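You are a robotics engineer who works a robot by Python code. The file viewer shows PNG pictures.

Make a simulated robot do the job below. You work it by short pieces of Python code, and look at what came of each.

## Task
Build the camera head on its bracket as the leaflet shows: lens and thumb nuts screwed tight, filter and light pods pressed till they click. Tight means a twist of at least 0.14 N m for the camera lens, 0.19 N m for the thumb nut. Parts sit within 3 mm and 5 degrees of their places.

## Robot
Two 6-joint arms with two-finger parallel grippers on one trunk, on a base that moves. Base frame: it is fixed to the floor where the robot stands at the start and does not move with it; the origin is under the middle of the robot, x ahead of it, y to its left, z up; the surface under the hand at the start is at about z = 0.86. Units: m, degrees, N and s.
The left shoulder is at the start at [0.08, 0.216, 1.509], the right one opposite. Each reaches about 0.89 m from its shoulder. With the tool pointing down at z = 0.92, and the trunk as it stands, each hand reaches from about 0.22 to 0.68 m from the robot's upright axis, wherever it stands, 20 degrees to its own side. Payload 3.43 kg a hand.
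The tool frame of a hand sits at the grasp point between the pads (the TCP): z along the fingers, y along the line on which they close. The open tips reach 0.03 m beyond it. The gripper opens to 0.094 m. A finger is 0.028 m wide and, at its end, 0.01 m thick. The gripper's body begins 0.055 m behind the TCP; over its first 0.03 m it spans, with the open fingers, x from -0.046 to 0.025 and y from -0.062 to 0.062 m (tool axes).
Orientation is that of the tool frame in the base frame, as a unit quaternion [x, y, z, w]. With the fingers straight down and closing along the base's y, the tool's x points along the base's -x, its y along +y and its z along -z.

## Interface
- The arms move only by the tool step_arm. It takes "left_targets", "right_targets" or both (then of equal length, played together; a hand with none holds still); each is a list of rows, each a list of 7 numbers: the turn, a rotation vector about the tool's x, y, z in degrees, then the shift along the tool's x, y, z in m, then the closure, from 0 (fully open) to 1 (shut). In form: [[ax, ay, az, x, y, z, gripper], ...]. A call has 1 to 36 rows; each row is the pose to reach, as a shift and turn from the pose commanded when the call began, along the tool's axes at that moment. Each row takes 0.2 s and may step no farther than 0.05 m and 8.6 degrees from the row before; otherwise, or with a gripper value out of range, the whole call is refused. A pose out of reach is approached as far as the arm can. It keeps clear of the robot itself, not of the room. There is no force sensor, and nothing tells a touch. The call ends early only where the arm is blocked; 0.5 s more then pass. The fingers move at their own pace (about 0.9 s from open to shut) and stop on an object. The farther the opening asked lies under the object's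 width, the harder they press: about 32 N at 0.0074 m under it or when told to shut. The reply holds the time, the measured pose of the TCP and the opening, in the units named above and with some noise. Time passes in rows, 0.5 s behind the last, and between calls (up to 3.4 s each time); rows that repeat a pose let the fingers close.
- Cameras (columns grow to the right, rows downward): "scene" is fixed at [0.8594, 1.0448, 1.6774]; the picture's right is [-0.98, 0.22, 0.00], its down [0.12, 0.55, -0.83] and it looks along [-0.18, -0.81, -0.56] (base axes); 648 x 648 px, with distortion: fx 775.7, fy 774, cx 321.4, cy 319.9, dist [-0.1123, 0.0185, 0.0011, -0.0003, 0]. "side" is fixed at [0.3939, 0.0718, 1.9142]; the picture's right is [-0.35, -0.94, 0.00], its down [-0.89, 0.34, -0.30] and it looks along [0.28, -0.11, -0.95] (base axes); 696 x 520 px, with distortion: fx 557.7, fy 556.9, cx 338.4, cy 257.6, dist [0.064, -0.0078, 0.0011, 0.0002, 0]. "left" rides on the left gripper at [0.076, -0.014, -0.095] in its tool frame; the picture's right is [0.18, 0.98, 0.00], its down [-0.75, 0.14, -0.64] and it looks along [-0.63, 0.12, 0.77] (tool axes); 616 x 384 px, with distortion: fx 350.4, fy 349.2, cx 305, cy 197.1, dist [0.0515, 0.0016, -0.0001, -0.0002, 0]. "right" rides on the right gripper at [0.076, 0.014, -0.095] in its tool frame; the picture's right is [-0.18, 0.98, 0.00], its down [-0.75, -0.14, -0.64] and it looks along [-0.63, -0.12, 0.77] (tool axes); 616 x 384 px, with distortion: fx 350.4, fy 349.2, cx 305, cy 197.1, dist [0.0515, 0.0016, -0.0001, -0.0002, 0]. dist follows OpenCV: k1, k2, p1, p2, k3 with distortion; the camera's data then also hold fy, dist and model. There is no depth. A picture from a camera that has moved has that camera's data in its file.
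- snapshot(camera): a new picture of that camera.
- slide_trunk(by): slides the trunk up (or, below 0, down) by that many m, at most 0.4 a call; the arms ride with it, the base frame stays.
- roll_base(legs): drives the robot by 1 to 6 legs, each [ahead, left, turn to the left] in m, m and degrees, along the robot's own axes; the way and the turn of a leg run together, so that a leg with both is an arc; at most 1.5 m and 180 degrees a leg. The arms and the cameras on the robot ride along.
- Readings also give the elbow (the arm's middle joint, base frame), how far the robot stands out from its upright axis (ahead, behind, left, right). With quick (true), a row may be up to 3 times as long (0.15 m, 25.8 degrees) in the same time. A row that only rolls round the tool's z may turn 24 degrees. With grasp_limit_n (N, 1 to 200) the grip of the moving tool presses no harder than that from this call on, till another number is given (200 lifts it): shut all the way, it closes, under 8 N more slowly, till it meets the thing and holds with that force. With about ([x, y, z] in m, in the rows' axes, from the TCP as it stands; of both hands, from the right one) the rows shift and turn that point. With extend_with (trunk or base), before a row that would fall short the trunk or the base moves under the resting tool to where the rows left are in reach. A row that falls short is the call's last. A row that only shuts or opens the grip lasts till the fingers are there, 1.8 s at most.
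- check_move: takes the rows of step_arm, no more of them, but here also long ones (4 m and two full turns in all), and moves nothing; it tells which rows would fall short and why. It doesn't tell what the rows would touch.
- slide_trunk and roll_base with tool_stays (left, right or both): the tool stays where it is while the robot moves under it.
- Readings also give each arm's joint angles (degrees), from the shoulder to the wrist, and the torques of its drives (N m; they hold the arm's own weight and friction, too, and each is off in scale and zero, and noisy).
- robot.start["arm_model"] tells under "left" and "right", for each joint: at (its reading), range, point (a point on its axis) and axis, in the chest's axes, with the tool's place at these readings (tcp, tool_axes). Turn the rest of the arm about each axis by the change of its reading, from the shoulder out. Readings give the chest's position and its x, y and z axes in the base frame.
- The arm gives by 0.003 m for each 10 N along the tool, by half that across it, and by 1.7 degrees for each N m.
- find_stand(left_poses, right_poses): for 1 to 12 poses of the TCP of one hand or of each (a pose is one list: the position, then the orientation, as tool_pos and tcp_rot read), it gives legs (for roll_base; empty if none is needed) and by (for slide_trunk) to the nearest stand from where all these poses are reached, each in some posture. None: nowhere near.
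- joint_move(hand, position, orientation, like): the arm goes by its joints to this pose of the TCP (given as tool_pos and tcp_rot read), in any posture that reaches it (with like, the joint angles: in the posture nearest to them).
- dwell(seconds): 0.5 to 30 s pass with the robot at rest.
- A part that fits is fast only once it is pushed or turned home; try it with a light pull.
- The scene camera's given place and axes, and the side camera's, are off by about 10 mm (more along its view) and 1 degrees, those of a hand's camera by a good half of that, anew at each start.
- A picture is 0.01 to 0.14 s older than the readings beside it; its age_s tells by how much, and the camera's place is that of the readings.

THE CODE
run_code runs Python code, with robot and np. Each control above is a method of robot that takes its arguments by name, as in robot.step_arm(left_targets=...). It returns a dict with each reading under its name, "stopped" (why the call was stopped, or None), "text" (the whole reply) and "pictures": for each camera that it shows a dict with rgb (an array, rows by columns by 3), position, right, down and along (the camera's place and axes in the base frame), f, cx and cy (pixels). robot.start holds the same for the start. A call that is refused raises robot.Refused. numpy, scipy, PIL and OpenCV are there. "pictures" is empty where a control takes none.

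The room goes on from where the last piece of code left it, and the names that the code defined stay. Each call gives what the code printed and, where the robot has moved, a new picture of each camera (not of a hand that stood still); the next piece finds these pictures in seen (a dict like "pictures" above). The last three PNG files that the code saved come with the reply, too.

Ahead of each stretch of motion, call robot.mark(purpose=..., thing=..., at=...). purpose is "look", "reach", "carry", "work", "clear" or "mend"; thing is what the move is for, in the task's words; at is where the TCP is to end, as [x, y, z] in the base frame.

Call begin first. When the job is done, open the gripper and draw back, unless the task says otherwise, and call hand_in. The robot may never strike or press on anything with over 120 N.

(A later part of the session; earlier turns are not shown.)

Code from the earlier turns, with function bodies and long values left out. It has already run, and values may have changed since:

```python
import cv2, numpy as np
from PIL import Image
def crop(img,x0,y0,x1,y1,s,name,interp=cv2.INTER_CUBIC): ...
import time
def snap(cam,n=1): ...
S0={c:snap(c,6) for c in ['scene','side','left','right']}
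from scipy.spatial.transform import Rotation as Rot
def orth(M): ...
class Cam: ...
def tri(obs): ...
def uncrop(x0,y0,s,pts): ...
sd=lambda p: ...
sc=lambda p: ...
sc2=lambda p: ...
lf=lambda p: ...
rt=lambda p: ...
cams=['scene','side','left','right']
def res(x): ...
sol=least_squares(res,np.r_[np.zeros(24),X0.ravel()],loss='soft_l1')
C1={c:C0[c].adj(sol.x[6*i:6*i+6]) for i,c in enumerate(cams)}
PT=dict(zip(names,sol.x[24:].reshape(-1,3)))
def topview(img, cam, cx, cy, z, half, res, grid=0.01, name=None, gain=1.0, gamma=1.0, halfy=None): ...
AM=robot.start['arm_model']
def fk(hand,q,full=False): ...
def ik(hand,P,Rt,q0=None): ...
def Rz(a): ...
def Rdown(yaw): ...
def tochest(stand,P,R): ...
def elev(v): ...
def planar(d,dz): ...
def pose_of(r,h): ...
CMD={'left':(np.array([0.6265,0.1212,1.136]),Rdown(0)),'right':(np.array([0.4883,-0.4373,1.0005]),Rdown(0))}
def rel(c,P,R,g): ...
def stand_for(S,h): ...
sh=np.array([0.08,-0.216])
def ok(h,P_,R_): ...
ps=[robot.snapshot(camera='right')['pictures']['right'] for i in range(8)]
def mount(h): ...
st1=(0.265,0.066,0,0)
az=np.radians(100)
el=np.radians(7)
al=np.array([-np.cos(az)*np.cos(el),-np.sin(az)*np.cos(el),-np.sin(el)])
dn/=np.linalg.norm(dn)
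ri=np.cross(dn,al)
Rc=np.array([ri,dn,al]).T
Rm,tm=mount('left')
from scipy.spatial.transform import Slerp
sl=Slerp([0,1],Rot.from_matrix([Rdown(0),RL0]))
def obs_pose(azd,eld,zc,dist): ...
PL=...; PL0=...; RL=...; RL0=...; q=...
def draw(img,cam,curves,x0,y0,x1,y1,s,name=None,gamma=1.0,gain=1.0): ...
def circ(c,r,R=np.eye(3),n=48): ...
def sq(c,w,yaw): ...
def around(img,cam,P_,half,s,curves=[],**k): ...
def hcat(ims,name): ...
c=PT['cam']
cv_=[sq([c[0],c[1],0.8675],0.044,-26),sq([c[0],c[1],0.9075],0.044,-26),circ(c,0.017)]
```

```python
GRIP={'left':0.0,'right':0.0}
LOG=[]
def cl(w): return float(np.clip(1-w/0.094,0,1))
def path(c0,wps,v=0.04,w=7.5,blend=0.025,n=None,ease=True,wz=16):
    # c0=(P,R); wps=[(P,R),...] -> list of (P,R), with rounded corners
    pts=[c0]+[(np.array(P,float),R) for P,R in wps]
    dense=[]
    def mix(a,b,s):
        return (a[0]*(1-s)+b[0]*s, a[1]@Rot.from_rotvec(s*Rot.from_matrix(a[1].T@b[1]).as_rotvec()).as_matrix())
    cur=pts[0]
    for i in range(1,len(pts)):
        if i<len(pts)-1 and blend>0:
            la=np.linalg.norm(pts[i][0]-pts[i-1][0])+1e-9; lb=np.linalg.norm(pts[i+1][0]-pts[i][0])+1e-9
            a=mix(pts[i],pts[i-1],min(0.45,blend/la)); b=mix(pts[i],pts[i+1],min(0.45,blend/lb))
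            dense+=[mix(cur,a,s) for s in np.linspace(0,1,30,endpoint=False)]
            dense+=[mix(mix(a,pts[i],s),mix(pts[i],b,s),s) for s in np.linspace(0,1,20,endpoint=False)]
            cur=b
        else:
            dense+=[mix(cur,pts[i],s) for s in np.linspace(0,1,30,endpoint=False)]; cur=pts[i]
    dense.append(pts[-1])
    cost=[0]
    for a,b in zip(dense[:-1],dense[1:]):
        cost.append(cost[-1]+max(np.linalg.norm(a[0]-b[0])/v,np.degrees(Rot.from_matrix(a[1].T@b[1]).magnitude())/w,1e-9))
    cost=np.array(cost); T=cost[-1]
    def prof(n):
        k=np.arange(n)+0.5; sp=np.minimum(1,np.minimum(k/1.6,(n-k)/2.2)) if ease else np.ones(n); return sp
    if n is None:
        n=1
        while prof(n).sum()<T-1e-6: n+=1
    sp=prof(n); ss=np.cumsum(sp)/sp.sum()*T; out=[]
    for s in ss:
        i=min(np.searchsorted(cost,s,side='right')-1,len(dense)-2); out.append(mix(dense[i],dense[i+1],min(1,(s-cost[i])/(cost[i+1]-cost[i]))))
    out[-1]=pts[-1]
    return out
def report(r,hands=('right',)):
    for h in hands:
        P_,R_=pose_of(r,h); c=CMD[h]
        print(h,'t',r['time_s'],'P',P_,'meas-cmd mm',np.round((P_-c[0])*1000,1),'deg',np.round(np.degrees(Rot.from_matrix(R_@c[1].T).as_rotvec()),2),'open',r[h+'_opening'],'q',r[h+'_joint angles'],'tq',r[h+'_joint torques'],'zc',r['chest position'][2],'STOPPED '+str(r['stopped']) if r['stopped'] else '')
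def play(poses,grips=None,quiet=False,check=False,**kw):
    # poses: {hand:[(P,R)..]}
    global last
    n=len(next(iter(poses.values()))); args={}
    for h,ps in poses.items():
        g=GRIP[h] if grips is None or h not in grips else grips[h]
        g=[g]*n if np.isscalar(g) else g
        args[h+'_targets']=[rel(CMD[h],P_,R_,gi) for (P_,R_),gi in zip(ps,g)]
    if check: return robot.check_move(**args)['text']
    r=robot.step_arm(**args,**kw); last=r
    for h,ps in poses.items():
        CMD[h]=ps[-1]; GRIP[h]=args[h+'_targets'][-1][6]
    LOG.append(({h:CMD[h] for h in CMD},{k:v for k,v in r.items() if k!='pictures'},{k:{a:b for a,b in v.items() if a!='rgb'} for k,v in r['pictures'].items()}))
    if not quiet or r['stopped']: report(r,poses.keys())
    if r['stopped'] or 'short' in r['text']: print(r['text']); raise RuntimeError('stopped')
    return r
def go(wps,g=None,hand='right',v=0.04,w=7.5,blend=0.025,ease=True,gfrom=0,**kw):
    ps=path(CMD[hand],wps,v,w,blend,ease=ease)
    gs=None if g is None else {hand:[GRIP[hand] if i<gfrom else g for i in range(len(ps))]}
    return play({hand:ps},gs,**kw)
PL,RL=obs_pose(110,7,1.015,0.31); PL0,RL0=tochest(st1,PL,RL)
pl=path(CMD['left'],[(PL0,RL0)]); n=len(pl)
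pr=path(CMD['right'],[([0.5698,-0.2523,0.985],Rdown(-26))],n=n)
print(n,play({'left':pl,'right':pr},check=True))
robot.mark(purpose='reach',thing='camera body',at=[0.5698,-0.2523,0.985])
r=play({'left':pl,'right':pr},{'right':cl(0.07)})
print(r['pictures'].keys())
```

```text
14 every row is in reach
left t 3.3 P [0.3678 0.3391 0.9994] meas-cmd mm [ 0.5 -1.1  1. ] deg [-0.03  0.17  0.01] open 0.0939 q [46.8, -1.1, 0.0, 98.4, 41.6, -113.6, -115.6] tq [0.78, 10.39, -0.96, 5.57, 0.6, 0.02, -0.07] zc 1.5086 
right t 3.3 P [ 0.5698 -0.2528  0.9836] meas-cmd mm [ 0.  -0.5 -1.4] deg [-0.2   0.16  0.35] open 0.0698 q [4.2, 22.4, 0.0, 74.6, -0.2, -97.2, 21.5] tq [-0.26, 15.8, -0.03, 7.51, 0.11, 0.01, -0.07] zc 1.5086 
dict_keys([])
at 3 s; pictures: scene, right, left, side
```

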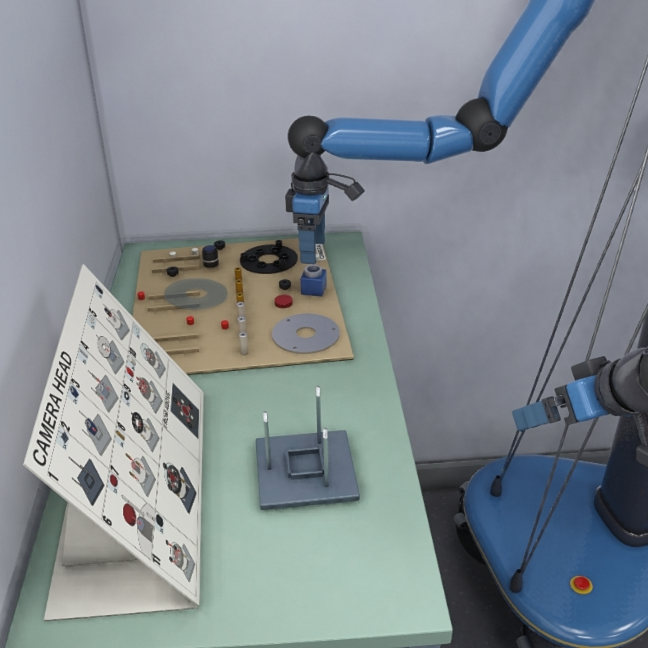

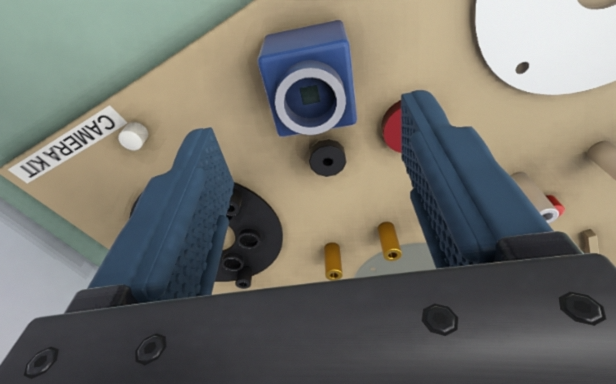

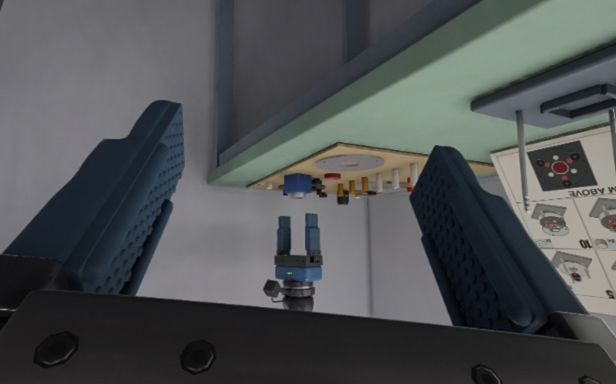

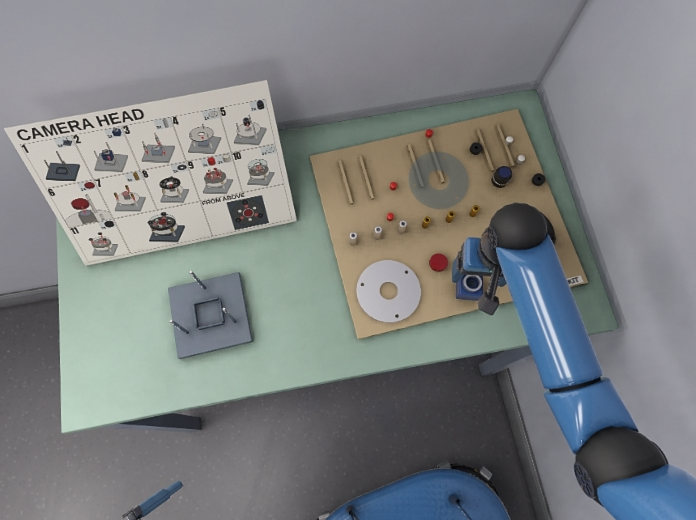

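```python
S1={c:snap(c,10) for c in ['scene','side','left','right']}
def tool_from_cam(p,h):
    c=Cam(p); Rm,tm=mount(h); R=c.R@Rm.T; return c.t-R@tm,R
for h in ('left','right'):
    P_,R_=tool_from_cam(S1[h],h); print(h,P_,(P_-CMD[h][0])*1000,np.degrees(Rot.from_matrix(R_@CMD[h][1].T).as_rotvec()))
    P_,R_=tool_from_cam(seen[h],h); print(h,P_)
CMD1=dict(CMD)
robot.mark(purpose='reach',thing='camera body',at=[0.5698,-0.2523,0.985])
r=robot.roll_base(legs=[[0.265,0.066,0]],tool_stays='right'); print(r['text'])
```

```text
left [0.3683 0.3382 0.9999] [ 0.9819 -1.9951  1.4728] [-0.0953  0.162   0.0515]
left [0.3683 0.3382 0.9999]
right [ 0.5699 -0.2514  0.984 ] [ 0.1003  0.9389 -0.9951] [-0.1718  0.3073  0.2987]
right [ 0.5699 -0.2514  0.984 ]
time_s: 9.2
left_tool_pos: [0.6309, 0.4071, 0.9989]
left_tcp_rot: [0.601, 0.71, -0.183, 0.319]
left_opening: 0.0939
left_joint angles: [46.8, -1.1, 0.0, 98.3, 41.7, -113.5, -115.7]
left_joint torques: [0.77, 10.52, -0.17, 5.78, 0.71, -0.09, -0.2]
left_elbow: [0.3638, 0.3049, 1.1489]
right_tool_pos: [0.5678, -0.2501, 0.9837]
right_tcp_rot: [0.226, 0.974, -0.002, 0.0]
right_opening: 0.0698
right_joint angles: [24.5, -17.0, 0.0, 120.4, -0.1, -103.4, 1.6]
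right_joint torques: [-0.75, 4.03, 0.29, 7.41, 0.0, 0.04, 0.0]
right_elbow: [0.28, -0.1215, 1.1519]
trunk travel left (down, up): [-0.84, 0.0]
robot x, y, heading: [0.2617, 0.0701, 0.0]
stands out: [0.431, 0.41, 0.537, 0.372]
chest position: [0.2643, 0.0682, 1.5069]
chest axes: [[1.0, 0.0001, -0.0003], [-0.0001, 1.0, -0.0003], [0.0003, 0.0003, 1.0]]
at 9 s; pictures: scene, left, side
```

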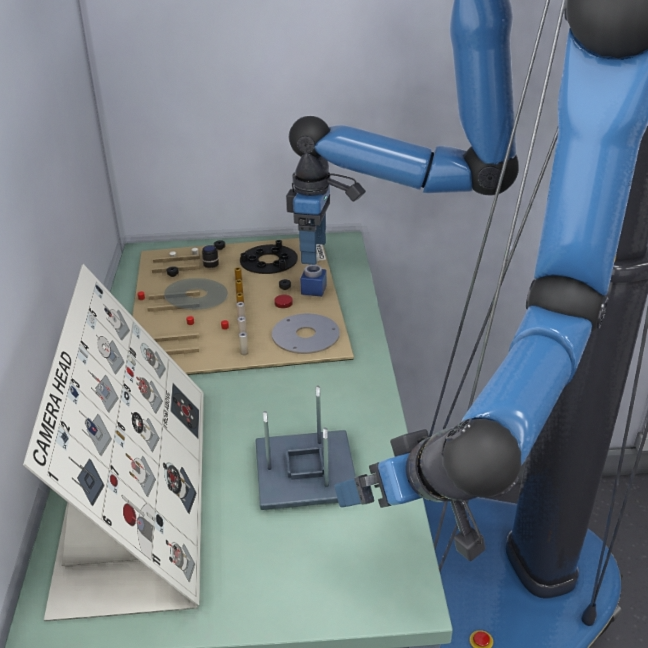

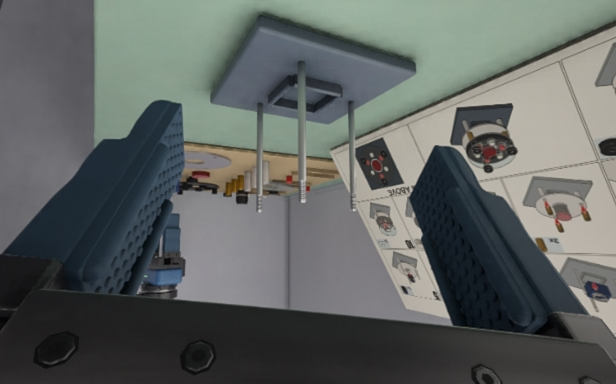

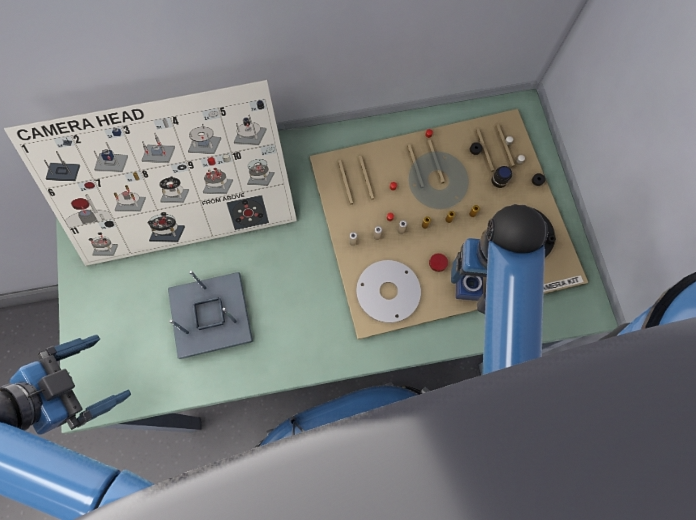

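```python
S2={c:snap(c,10) for c in ['scene','side','left','right']}
r2=r
for h in ('left','right'):
    P_,R_=tool_from_cam(S2[h],h); print(h,P_,pose_of(r2,h)[0],np.degrees(Rot.from_matrix(R_@CMD[h][1].T).as_rotvec()))
XA={c:sol.x[6*i:6*i+6] for i,c in enumerate(cams)}
pts=[(PT[n],(255,0,0)) for n in PT if not n.startswith('lf')]
draw(S2['right']['f32'],Cam(S2['right']).adj(XA['right']),pts,0,0,616,300,2.6,'a.png',gamma=0.7);
draw(S2['left']['f32'],Cam(S2['left']).adj(XA['left']),pts,190,0,430,225,5,'b.png');
draw(S1['side']['f32'],C1['side'],pts,155,260,265,370,8,'c.png');
```

```text
left [0.6325 0.4071 0.9996] [0.6309 0.4071 0.9989] [-0.2084  0.0742  0.1379]
right [ 0.5674 -0.2496  0.9852] [ 0.5678 -0.2501  0.9837] [-0.1761  0.0937 -0.2371]
Traceback (most recent call last):
  File "code17", line 8, in <module>
    draw(S2['right']['f32'],Cam(S2['right']).adj(XA['right']),pts,0,0,616,300,2.6,'a.png',gamma=0.7);
    ~~~~^^^^^^^^^^^^^^^^^^^^^^^^^^^^^^^^^^^^^^^^^^^^^^^^^^^^^^^^^^^^^^^^^^^^^^^^^^^^^^^^^^^^^^^^^^^^
  File "code14", line 20, in draw
    if uv.ndim==1: cv2.drawMarker(c,tuple(np.round(uv).astype(int).tolist()),col,cv2.MARKER_CROSS,9,1)
                   ~~~~~~~~~~~~~~^^^^^^^^^^^^^^^^^^^^^^^^^^^^^^^^^^^^^^^^^^^^^^^^^^^^^^^^^^^^^^^^^^^^^
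cv2.error: OpenCV(4.12.0) :-1: error: (-5:Bad argument) in function 'drawMarker'
> Overload resolution failed:
>  - Can't parse 'position'. Sequence item with index 0 has a wrong type
>  - Can't parse 'position'. Sequence item with index 0 has a wrong type
at 9 s; pictures: none, as the robot has not moved
```

```python
def draw(img,cam,curves,x0,y0,x1,y1,s,name=None,gamma=1.0,gain=1.0):
    x0,y0,x1,y1=[int(v) for v in (x0,y0,x1,y1)]
    x0=max(x0,0);y0=max(y0,0)
    c=cv2.resize(img[y0:y1,x0:x1].astype(np.float32),None,fx=s,fy=s,interpolation=cv2.INTER_CUBIC)
    c=np.clip(255*(np.clip(c,0,255)/255)**gamma*gain,0,255).astype(np.uint8).copy()
    for cv in curves:
        col=(255,0,0)
        if isinstance(cv,tuple): cv,col=cv
        cv=np.array(cv,float)
        if ((cv-cam.t)@cam.R[:,2]).min()<0.02: continue
        uv=(cam.proj(cv)-[x0,y0]+0.5)*s-0.5
        if np.abs(uv).max()>2e4: continue
        if uv.ndim==1: cv2.drawMarker(c,tuple(np.round(uv).astype(int).tolist()),col,cv2.MARKER_CROSS,9,1)
        else: cv2.polylines(c,[np.round(uv*16).astype(np.int32)],False,col,1,cv2.LINE_AA,4)
    if name: Image.fromarray(c).save(name)
    return c
draw(S2['right']['f32'],Cam(S2['right']).adj(XA['right']),pts,0,0,616,300,2.6,'a.png',gamma=0.7);
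draw(S2['left']['f32'],Cam(S2['left']).adj(XA['left']),pts,190,0,430,225,5,'b.png');
draw(S1['side']['f32'],C1['side'],pts,155,260,265,370,8,'c.png');
```

```text
at 9 s; pictures: a.png, b.png, c.png
```

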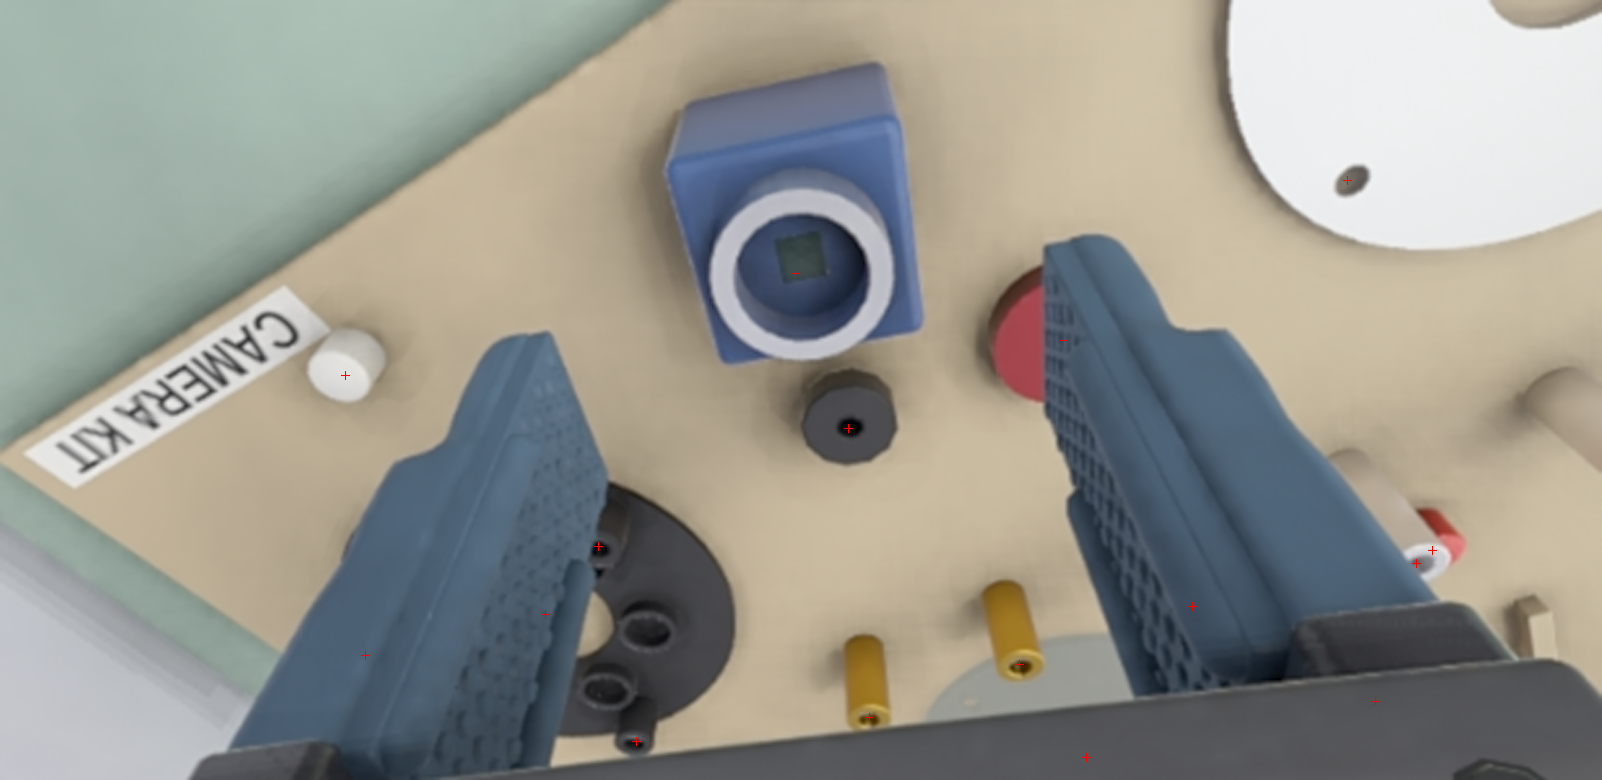

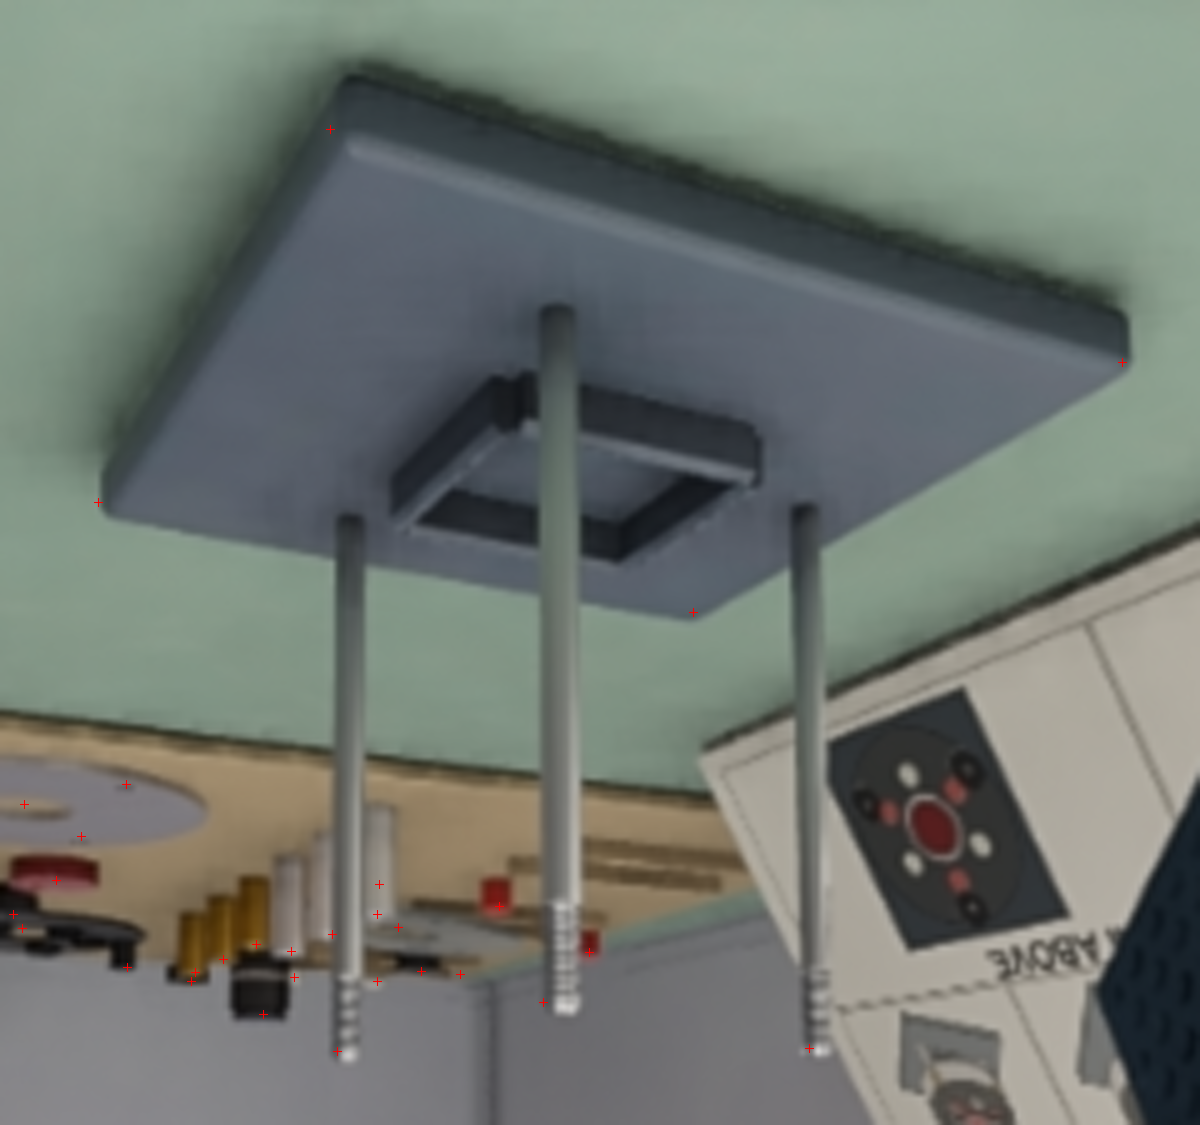

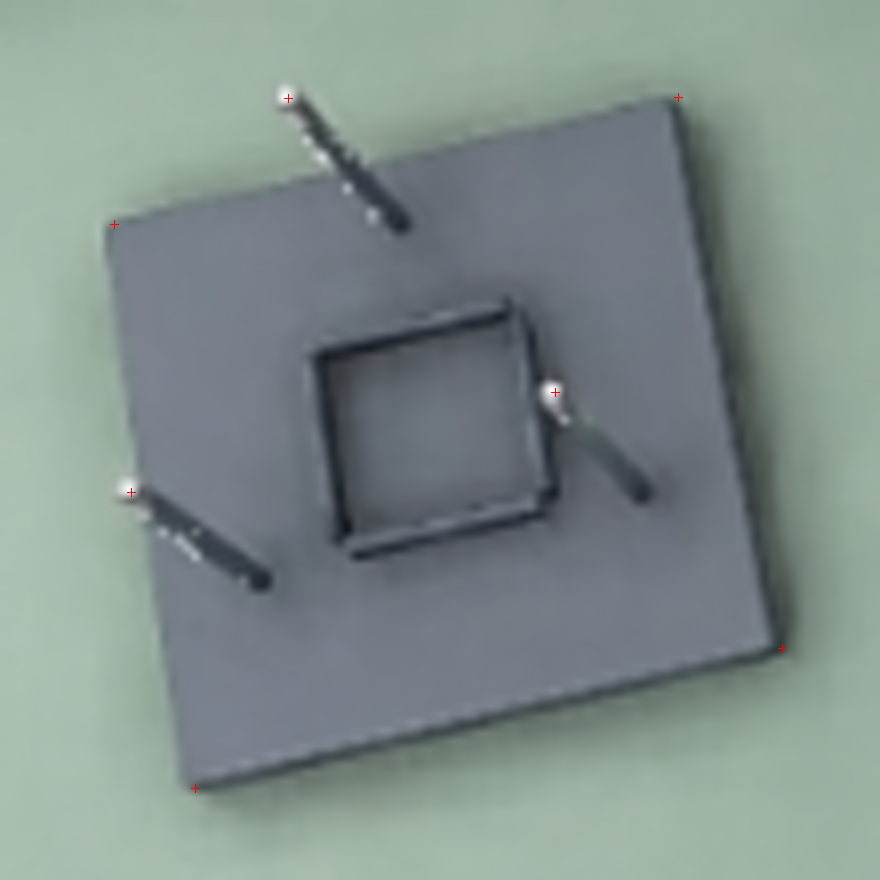

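```python
src=r'''
import numpy as np, cv2
from scipy.ndimage import map_coordinates
from scipy.spatial.transform import Rotation as Rot
I3=np.eye(3)
def rv(v):
    return cv2.Rodrigues(np.asarray(v,float).reshape(3,1))[0]
class Tube:
    # c bottom centre, R axes, edges: t top outer, i top inner, b bottom outer, s silhouettes, j bottom inner
    def __init__(s,c,ro,h,ri=0,R=I3,e='tibs',n=24,occ=True,sr=(0.1,0.9)):
        s.c=np.asarray(c,float);s.ro=ro;s.h=h;s.ri=ri;s.R=R;s.e=e;s.n=n;s.occ=occ;s.sr=sr
    def samples(s,cam):
        a=(np.arange(s.n)+0.5)*2*np.pi/s.n; u=np.c_[np.cos(a),np.sin(a),0*a]; t=np.c_[-np.sin(a),np.cos(a),0*a]
        P=[np.zeros((0,3))];T=[np.zeros((0,3))];M=[np.zeros(0,bool)]; up=np.array([0,0,s.h]); o=(cam.t-s.c)@s.R
        face=(u@o)>s.ro
        if 't' in s.e: P.append(u*s.ro+up);T.append(t);M.append(np.ones(s.n,bool))
        if 'T' in s.e: P.append(u*s.ro+up);T.append(t);M.append(~face if o[2]>s.h else face)
        if 'i' in s.e and s.ri>0: P.append(u*s.ri+up);T.append(t);M.append(np.ones(s.n,bool))
        if 'I' in s.e and s.ri>0: P.append(u*s.ri+up);T.append(t);M.append((u@o)>s.ri)
        if 'b' in s.e: P.append(u*s.ro);T.append(t);M.append(face)
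        if 'j' in s.e and s.ri>0: P.append(u*s.ri);T.append(t);M.append((u@o)<s.ri)
        if 's' in s.e:
            d=np.hypot(o[0],o[1]); b=np.arctan2(o[1],o[0]); g=np.arccos(min(1,s.ro/d)); m=max(3,s.n//3)
            for sg in (1,-1):
                P.append(np.c_[np.full(m,s.ro*np.cos(b+sg*g)),np.full(m,s.ro*np.sin(b+sg*g)),np.linspace(*s.sr,m)*s.h]);T.append(np.tile([0,0,1.],(m,1)));M.append(np.full(m,d>s.ro))
        return np.vstack(P)@s.R.T+s.c,np.vstack(T)@s.R.T,np.concatenate(M)
    def hits(s,P,o,eps=0.0003):
        p=(P-s.c)@s.R; d=(o-s.c)@s.R-p; d/=np.linalg.norm(d,axis=1,keepdims=True)
        dz=np.where(np.abs(d[:,2])<1e-9,1e-9,d[:,2]); ta=(eps-p[:,2])/dz; tb=(s.h-eps-p[:,2])/dz
        t0=np.maximum(np.minimum(ta,tb),eps); t1=np.maximum(ta,tb)
        def iv(r):
            A=d[:,0]**2+d[:,1]**2+1e-12;B=p[:,0]*d[:,0]+p[:,1]*d[:,1];C=p[:,0]**2+p[:,1]**2-r*r;D=B*B-A*C
            q=np.sqrt(np.maximum(D,0)); return np.where(D>0,(-B-q)/A,1e9),np.where(D>0,(-B+q)/A,-1e9)
        a,b=iv(s.ro-eps); t0=np.maximum(t0,a); t1=np.minimum(t1,b); hit=t1>t0
        if s.ri>0:
            a,b=iv(s.ri+eps); hit&=~((a<=t0)&(b>=t1))
        return hit
class Box:
    # c centre, half sizes, rounded by r ; e: 'sil' silhouettes, 'all' all visible, '' none, or list of edge ids
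    def __init__(s,c,hs,R=I3,r=0,e='sil',n=10,occ=True,ids=None,rng=None):
        s.c=np.asarray(c,float);s.hs=np.asarray(hs,float);s.R=R;s.r=r;s.e=e;s.n=n;s.occ=occ;s.ids=ids;s.rng=rng
    def samples(s,cam):
        P=[np.zeros((0,3))];T=[np.zeros((0,3))];M=[np.zeros(0,bool)]
        if s.e:
          o=(cam.t-s.c)@s.R; h=s.hs-s.r
          for ax in range(3):
            a,b=[k for k in range(3) if k!=ax]
            for sa in (1,-1):
              for sb in (1,-1):
                if s.ids is not None and (ax,sa,sb) not in s.ids: continue
                lo,hi=(-0.85,0.85) if s.rng is None or ax not in s.rng else s.rng[ax]
                p=np.zeros((s.n,3)); p[:,ax]=np.linspace(lo,hi,s.n)*h[ax]; p[:,a]=sa*h[a]; p[:,b]=sb*h[b]
                fa=sa*o[a]>s.hs[a]; fb=sb*o[b]>s.hs[b]
                nv=np.zeros(3)
                if fa!=fb:
                    nv[a]=o[b]-sb*h[b]; nv[b]=-(o[a]-sa*h[a]); nv/=np.linalg.norm(nv)
                    if nv[a]*sa+nv[b]*sb<0: nv=-nv
                else: nv[a]=sa*.707; nv[b]=sb*.707
                P.append(p+nv*s.r); T.append(np.tile(I3[ax],(s.n,1))); M.append(np.full(s.n,(fa!=fb) or (s.e=='all' and fa and fb)))
        return np.vstack(P)@s.R.T+s.c,np.vstack(T)@s.R.T,np.concatenate(M)
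    def hits(s,P,o,eps=0.0003):
        p=(P-s.c)@s.R; d=(o-s.c)@s.R-p; d/=np.linalg.norm(d,axis=1,keepdims=True); d=np.where(np.abs(d)<1e-9,1e-9,d)
        h=s.hs-eps-0.45*s.r; ta=(-h-p)/d; tb=(h-p)/d
        return np.maximum(ta,tb).min(1)>np.maximum(np.minimum(ta,tb).max(1),eps)
class Track(dict):
    def __init__(s,d): s.d=d; s.used=set()
    def __getitem__(s,k): s.used.add(k); return s.d[k]
def prep(img):
    a=img.astype(np.float32); y=a@np.float32([.299,.587,.114])
    return [cv2.GaussianBlur(c,(0,0),0.5) for c in (y,0.45*(a[...,0]-y),0.35*(a[...,2]-y))]
def search(ch,uv,nr,rng,minc):
    s=np.arange(-rng-1,rng+1.01,0.25); tg=np.c_[-nr[:,1],nr[:,0]]
    pts=uv[:,None,None,:]+s[None,:,None,None]*nr[:,None,None,:]+np.array([-0.8,0,0.8])[None,None,:,None]*tg[:,None,None,:]
    mx=pts[...,0].reshape(len(uv),-1).astype(np.float32); my=pts[...,1].reshape(len(uv),-1).astype(np.float32)
    g=0
    for c in ch:
        v=cv2.remap(c,mx,my,cv2.INTER_CUBIC,borderMode=cv2.BORDER_REPLICATE).reshape(len(uv),len(s),3).mean(2); g=g+(v[:,4:]-v[:,:-4])**2
    g=np.sqrt(g); s=s[2:-2]
    pk=np.zeros_like(g,bool); pk[:,1:-1]=(g[:,1:-1]>=g[:,:-2])&(g[:,1:-1]>g[:,2:])
    sc=np.where(pk,g*np.exp(-0.5*(s/(0.8*rng))**2),0); k=np.clip(sc.argmax(1),1,len(s)-2); i=np.arange(len(uv))
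    a,b,c=g[i,k-1],g[i,k],g[i,k+1]; off=s[k]+0.25*0.5*(a-c)/np.minimum(a-2*b+c,-1e-6)
    return off,np.where((sc[i,k]>0)&(b>minc),b,0)
def fit(par,free,views,objs,priors=None,rngs=(3,2,1.5,1.2),minc=3,sig=0.35,verbose=True):
    """par: dict name->array; free: name->(sigma) or (mean,sigma); views: list of dict(cam=f(par),ch,use=[obj names],mask=f(uv),occ=[names]); objs: name->f(par,view)->[prims]"""
    pri={}; idx={}; n=0
    for k,v in free.items():
        par[k]=np.array(par[k],float); m,sg=v if isinstance(v,tuple) else (par[k].copy(),v)
        sg=np.broadcast_to(np.asarray(sg,float),par[k].shape).ravel(); pri[k]=(np.broadcast_to(m,par[k].shape).ravel().astype(float),np.maximum(sg,1e-9)); idx[k]=np.arange(n,n+par[k].size); n+=par[k].size
    def smp(p,v,o):
        cam=v['cam'](p); S=[q.samples(cam) for q in objs[o](p,v)]
        return cam,np.vstack([a[0] for a in S]),np.vstack([a[1] for a in S]),np.concatenate([a[2] for a in S])
    def jac(f,used):
        r0=f(); J=np.zeros((len(r0),n))
        for k in used:
            if k in free:
                base=par[k]
                for j in range(base.size):
                    if pri[k][1][j]<=1e-9: continue
                    t=base.copy(); t.flat[j]+=1e-6; par[k]=t; J[:,idx[k][j]]=(f()-r0)/1e-6
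                par[k]=base
        return r0,J
    for rng in rngs:
        blocks=[]
        for v in views:
            occ=[q for o in list(v['use'])+list(v.get('occ',[])) for q in objs[o](par,v) if q.occ]
            for o in v['use']:
                tr=Track(par); cam,P,T,M=smp(tr,v,o)
                if not len(P): continue
                M=M&((P-cam.t)@cam.R[:,2]>0.02); uv=cam.proj(P); t=cam.proj(P+T*1e-4)-uv; t/=np.linalg.norm(t,axis=1,keepdims=True)+1e-12; nr=np.c_[-t[:,1],t[:,0]]
                H,W=v['ch'][0].shape; q=(P-cam.t)@cam.R
                M&=(uv[:,0]>3)&(uv[:,1]>3)&(uv[:,0]<W-4)&(uv[:,1]<H-4)&(np.hypot(q[:,0],q[:,1])<1.3*q[:,2])
                if 'mask' in v: M&=v['mask'](uv)
                if not M.any(): continue
                for qq in occ: M&=~qq.hits(P,cam.t)
                if not M.any(): continue
                ii=np.where(M)[0]; off,st=search(v['ch'],uv[ii],nr[ii],rng*v.get('k',1),minc); g=st>0; ii=ii[g]
                if not len(ii): continue
                tg=uv[ii]+off[g,None]*nr[ii]
                # neighbours closer than ~2 px carry no new information
                d=np.linalg.norm(tg[:,None]-tg[None],axis=2); dens=np.exp(-0.5*(d/1.5)**2).sum(1)
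                w=np.minimum(1,st[g]/14)/np.sqrt(dens)/sig*v.get('w',1)
                blocks.append((v,o,ii,tg,nr[ii],w,tr.used))
        for it in range(2):
            Hs=np.zeros((n,n)); b=np.zeros(n); stats=[]
            for v,o,ii,tg,nr,w,used in blocks:
                def f():
                    cam,P,_,_=smp(par,v,o); return ((cam.proj(P[ii])-tg)*nr).sum(1)
                r0,J=jac(f,used); ww=w**2/(1+(r0/(0.3*rng))**2); Hs+=J.T@(J*ww[:,None]); b+=J.T@(ww*r0); stats.append((v.get('name'),o,len(r0),np.median(np.abs(r0))))
            if priors:
                tr=Track(par); priors(tr); r0,J=jac(lambda:priors(par),tr.used); Hs+=J.T@J; b+=J.T@r0
            for k in free:
                m,sg=pri[k]; Hs[idx[k],idx[k]]+=1/sg**2; b[idx[k]]+=(par[k].ravel()-m)/sg**2
            D=1/np.sqrt(np.diag(Hs)); Ci=np.linalg.inv(Hs*D*D[:,None])*D*D[:,None]; dx=-Ci@b
            for k in free: par[k]=par[k]+dx[idx[k]].reshape(par[k].shape)
    for v in views: v['found']=np.vstack([bl[3] for bl in blocks if bl[0] is v]+[np.zeros((0,2))])
    sd={k:np.sqrt(np.diag(Ci))[idx[k]] for k in free}
    return sd,stats
def show(par,v,objs,centre,half,s,gamma=1.0,found=True,model=True,use=None,halfy=None,flip=False):
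    cam=v['cam'](par); c=cam.proj(np.array(centre,float)) if len(centre)==3 else np.array(centre)
    hy=half if halfy is None else halfy
    x0,y0=int(round(c[0]-half)),int(round(c[1]-hy))
    A=np.float32([[s,0,-x0*s+0.5*s-0.5],[0,s,-y0*s+0.5*s-0.5]])
    im=cv2.warpAffine(v['img'].astype(np.float32),A,(int(2*half*s),int(2*hy*s)),flags=cv2.INTER_CUBIC)
    im=np.clip(255*(np.clip(im,0,255)/255)**gamma,0,255).astype(np.uint8).copy()
    tf=lambda uv:np.round(((uv-[x0,y0]+0.5)*s-0.5)*16).astype(int)
    use=v['use'] if use is None else use
    if model:
        occ=[q for o in list(use)+list(v.get('occ',[])) for q in objs[o](par,v) if q.occ]
        for o in use:
            for q in objs[o](par,v):
                q.n*=2; P,T,M=q.samples(cam)
                if not len(P): continue
                M=M&((P-cam.t)@cam.R[:,2]>0.02)
                for qq in occ: M&=~qq.hits(P,cam.t)
                for p in tf(cam.proj(P[M])):
                    if np.abs(p).max()<1e5: cv2.circle(im,tuple(p.tolist()),16,(255,0,255),-1,cv2.LINE_AA,4)
    if found and 'found' in v:
        for p in tf(v['found']): cv2.circle(im,tuple(p.tolist()),14,(0,255,0),-1,cv2.LINE_AA,4)
    return im[::-1,::-1].copy() if flip else im
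'''
open('ef.py','w').write(src); exec(src)
def rz(a): c,s=np.cos(a),np.sin(a); return np.array([[c,-s,0],[s,c,0],[0,0,1.]])
PAR={}
PAR['x_scene']=XA['scene'].copy(); PAR['x_side']=XA['side'].copy(); PAR['x_left']=XA['left'].copy(); PAR['x_right']=XA['right'].copy()
MOUNT={h:mount(h) for h in ('left','right')}
VIEWS={}
def mkview(name,cam,p,use=(),occ=(),reading=None,opening=None):
    v=dict(name=name,kind=cam,img=p['f32'],ch=prep(p['f32']),use=list(use),occ=list(occ)); c0=Cam(p)
    if cam in ('scene','side'):
        v['cam']=lambda par:c0.moved(c0.R@rv(par['x_'+cam][:3]),c0.t+c0.R@par['x_'+cam][3:])
    else:
        P_,R_=tool_from_cam(p,cam)
        if reading is not None:
            P2,R2=pose_of(reading,cam); P_=(P_+P2)/2; R_=orth(R_+R2); opening=reading[cam+'_opening'] if opening is None else opening
        v['meas']=(P_,R_); v['open']=opening; key='d_'+name; PAR[key]=np.zeros(6); v['key']=key
        v['tool']=lambda par:(P_+par[key][3:],rv(par[key][:3])@R_)
        def camf(par):
            P,R=v['tool'](par); Rm,tm=MOUNT[cam]; x=par['x_'+cam]; Rc=R@Rm
            return c0.moved(Rc@rv(x[:3]),P+R@tm+Rc@x[3:])
        v['cam']=camf; v['occ'].append('focc')
        v['mask']=(lambda uv:uv[:,1]<313-(uv[:,0]-25)*0.112) if cam=='right' else (lambda uv:uv[:,1]<285+(uv[:,0]-25)*0.055)
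    VIEWS[name]=v; return v
OBJ={}
def focc(p,v):
    P,R=v['tool'](p); o=v['open']/2; out=[]
    for s in (1,-1):
        out.append(Box(P+R@[0,s*(o+0.005),0.012],[0.0155,0.0063,0.0195],R,e=''))
        out.append(Box(P+R@[0,s*(o+0.009),-0.027],[0.0175,0.0105,0.033],R,e=''))
    return out
OBJ['focc']=focc
PAR['fing']=np.array([0.014,0.030,0.0,0.0008])
def fing(p,v):
    P,R=v['tool'](p); hw,tip,dy,r=p['fing']; o=v['open']/2+dy
    return [Box(P+R@[0,s*(o+0.005),tip-0.015],[hw,0.005,0.015],R,r=r,ids=[(0,-s,1),(1,1,1),(2,-1,-s)],rng={2:(-0.3,0.85),1:(-0.8,-0.2) if s>0 else (0.2,0.8)},occ=False) for s in (1,-1)]
OBJ['fing']=fing
# bracket
PAR.update(bk=np.array([0.6968,0.2291,np.radians(-7.2)]),bz=np.array(0.8715),bdim=np.array([0.07,0.01,0.0015]),rod=np.array([0.052,0.0026,0.111]))
def bframe(p): return np.array([p['bk'][0],p['bk'][1],float(p['bz'])]),rz(p['bk'][2])
def rodpos(p,i,h=0):
    c,R=bframe(p); a=np.radians([0,-120,120][i]); return c+R@[p['rod'][0]*np.cos(a),p['rod'][0]*np.sin(a),h]
def bplate(p,v):
    c,R=bframe(p); w,t,r=p['bdim']; return [Box(c-[0,0,t/2],[w,w,t/2],R,r=r,n=24,ids=[(0,1,1),(0,-1,1),(1,1,1),(1,-1,1),(2,1,1),(2,1,-1),(2,-1,1),(2,-1,-1)])]
OBJ['bplate']=bplate
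OBJ['rods']=lambda p,v:[Tube(rodpos(p,i),p['rod'][1],p['rod'][2],e='Tbs',n=36,sr=(0.05,0.85)) for i in range(3)]
# loose parts
PAR['zb']=np.array(0.869)
DIM=dict(g=[0.007,0.0033,0.041],b=[0.006,0.0033,0.031],n=[0.013,0.003,0.016],r=[0.007,0,0.013],w=[0.007,0,0.013],filt=[0.0185,0,0.010],lens=[0.016,0,0.041])
for k,d in DIM.items(): PAR['dim_'+k]=np.array(d)
def kind(n): return n if n in DIM else n[0]
def loose(n):
    PAR['xy_'+n]=PT[n][:2].copy()
    def f(p,v):
        ro,ri,h=p['dim_'+kind(n)]; return [Tube([*p['xy_'+n],float(p['zb'])],ro,h,ri if ri>0.001 else 0,e='Tibs')]
    OBJ[n]=f
LOOSE=['g1','g2','g3','b1','b2','b3','n1','n2','n3','r1','r2','r3','w1','w2','w3','filt','lens']
for n in LOOSE: loose(n)
def ang(a,b): d=PT[a]-PT[b]; return np.arctan2(d[1],d[0])
PAR.update(p_plate=np.array([*PT['pc'][:2],ang('ph1','pc')]),dim_plate=np.array([0.062,0.018,0.004,0.0034]),
           p_ring=np.array([*PT['rc'][:2],ang('rp1','rc')]),dim_ring=np.array([0.062,0.022,0.003,0.0065,0.0034,0.0165]),dim_sock=np.array([0.036,0.009,0.007,0.006]),
           p_body=np.array([*PT['cam'][:2],np.radians(-26)]),dim_body=np.array([0.021,0.039,0.002,0.017,0.0125,0.009]))
def u3(a): return np.array([np.cos(a),np.sin(a),0])
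def m_plate(p,c,R,d=None):
    ro,ri,t,rh=p['dim_plate'] if d is None else d
    return [Tube(c,ro,t,ri,R,e='ti',n=60)]+[Tube(c+R@(p['rod'][0]*u3(k*2*np.pi/3)+[0,0,t]),rh,1e-5,0,R,e='t',n=16,occ=False) for k in range(3)]
def m_ring(p,c,R):
    ro,ri,t,rp,rh,hp=p['dim_ring']; Rs,so,si,hs=p['dim_sock']
    return [Tube(c,ro,t,ri,R,e='TIbj',n=60)]+[Tube(c+R@(p['rod'][0]*u3(k*2*np.pi/3)+[0,0,t]),rp,hp,rh,R,e='tis',n=18) for k in range(3)]+[Tube(c+R@(Rs*u3(k*np.pi/3)+[0,0,t]),so,hs,si,R,e='i',n=18) for k in range(6)]
def m_body(p,c,R):
    w,h,r,ro,ri,hr=p['dim_body']; return [Box(c+R@[0,0,h/2],[w,w,h/2],R,r=r),Tube(c+R@[0,0,h],ro,hr,ri,R,e='ti',n=36)]
def onboard(n,m): OBJ[n]=lambda p,v:m(p,np.array([*p['p_'+n][:2],float(p['zb'])]),rz(p['p_'+n][2]))
onboard('plate',m_plate); onboard('ring',m_ring); onboard('body',m_body)
ALL=LOOSE+['plate','ring','body']; BR=['bplate','rods']
mkview('scene1','scene',S1['scene'],ALL+BR); mkview('side0','side',S0['side'],ALL); mkview('side1','side',S1['side'],BR)
mkview('L0','left',S0['left'],BR+['g1','g2','plate'],reading=robot.start)
mkview('R0','right',S0['right'],['ring','w1','body'],reading=robot.start)
mkview('L1','left',S1['left'],BR+['body','plate','filt'],reading=LOG[0][1])
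mkview('R1','right',S1['right'],ALL,reading=LOG[0][1])
mkview('L2','left',S2['left'],BR+['plate','filt','r1','r2','lens','g3','b1','b2','b3'],reading=r2)
mkview('R2','right',S2['right'],ALL,reading=r2)
for k in ('L0','L1','L2','R0','R1','R2'):
    v=dict(VIEWS[k]); v.update(name=k+'f',use=['fing'],occ=[]); VIEWS[k+'f']=v
D6=np.r_[[np.radians(0.1)]*3,[0.0005]*3]
def globfree(views):
    fr={'x_'+c:(np.zeros(6),np.r_[[np.radians(0.8*k)]*3,0.006*k,0.006*k,0.01*k]) for c,k in (('scene',1),('side',1),('left',.55),('right',.55))}
    for v in views:
        if 'key' in v: fr[v['key']]=(np.zeros(6),D6)
    return fr
vs=list(VIEWS.values())
t=time.time()
fr=globfree(vs); fr.update(bk=[0.005,0.005,0.02],bz=0.005,zb=0.005,p_plate=[0.005,0.005,0.03],p_ring=[0.005,0.005,0.03],p_body=[0.005,0.005,0.05]); fr.update({'xy_'+n:0.003 for n in LOOSE})
sd,st=fit(PAR,fr,vs,OBJ,rngs=(5,3)); print(time.time()-t)
for k in ('x_scene','x_side','x_left','x_right','bk','bz','zb'): print(k,PAR[k],sd[k])
hcat([show(PAR,VIEWS['R2'],OBJ,(308,150),308,2.6,0.7,halfy=150,use=ALL)],'a.png')
hcat([show(PAR,VIEWS['L2'],OBJ,(310,112),120,3),show(PAR,VIEWS['R2f'],OBJ,(320,150),130,3,halfy=120)],'b.png')
```

```text
9.518129825592041
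x_scene [ 0.0097  0.0076  0.028   0.0005 -0.0046  0.0094] [0.0006 0.0007 0.0008 0.001  0.0009 0.001 ]
x_side [ 0.0097  0.0013 -0.0015 -0.0087  0.0019 -0.0011] [0.0018 0.0013 0.0006 0.0014 0.0019 0.0005]
x_left [ 0.0061  0.0078  0.0062 -0.0005 -0.0028  0.0027] [0.0011 0.0011 0.0006 0.0002 0.0002 0.0001]
x_right [-0.0096  0.0032  0.0026 -0.0017 -0.0006  0.0063] [0.0011 0.0011 0.0006 0.0002 0.0002 0.0001]
bk [ 0.6978  0.2274 -0.1283] [0.0003 0.0002 0.0009]
bz 0.8715 [0.005]
zb 0.869 [0.005]
at 9 s; pictures: a.png, b.png
```

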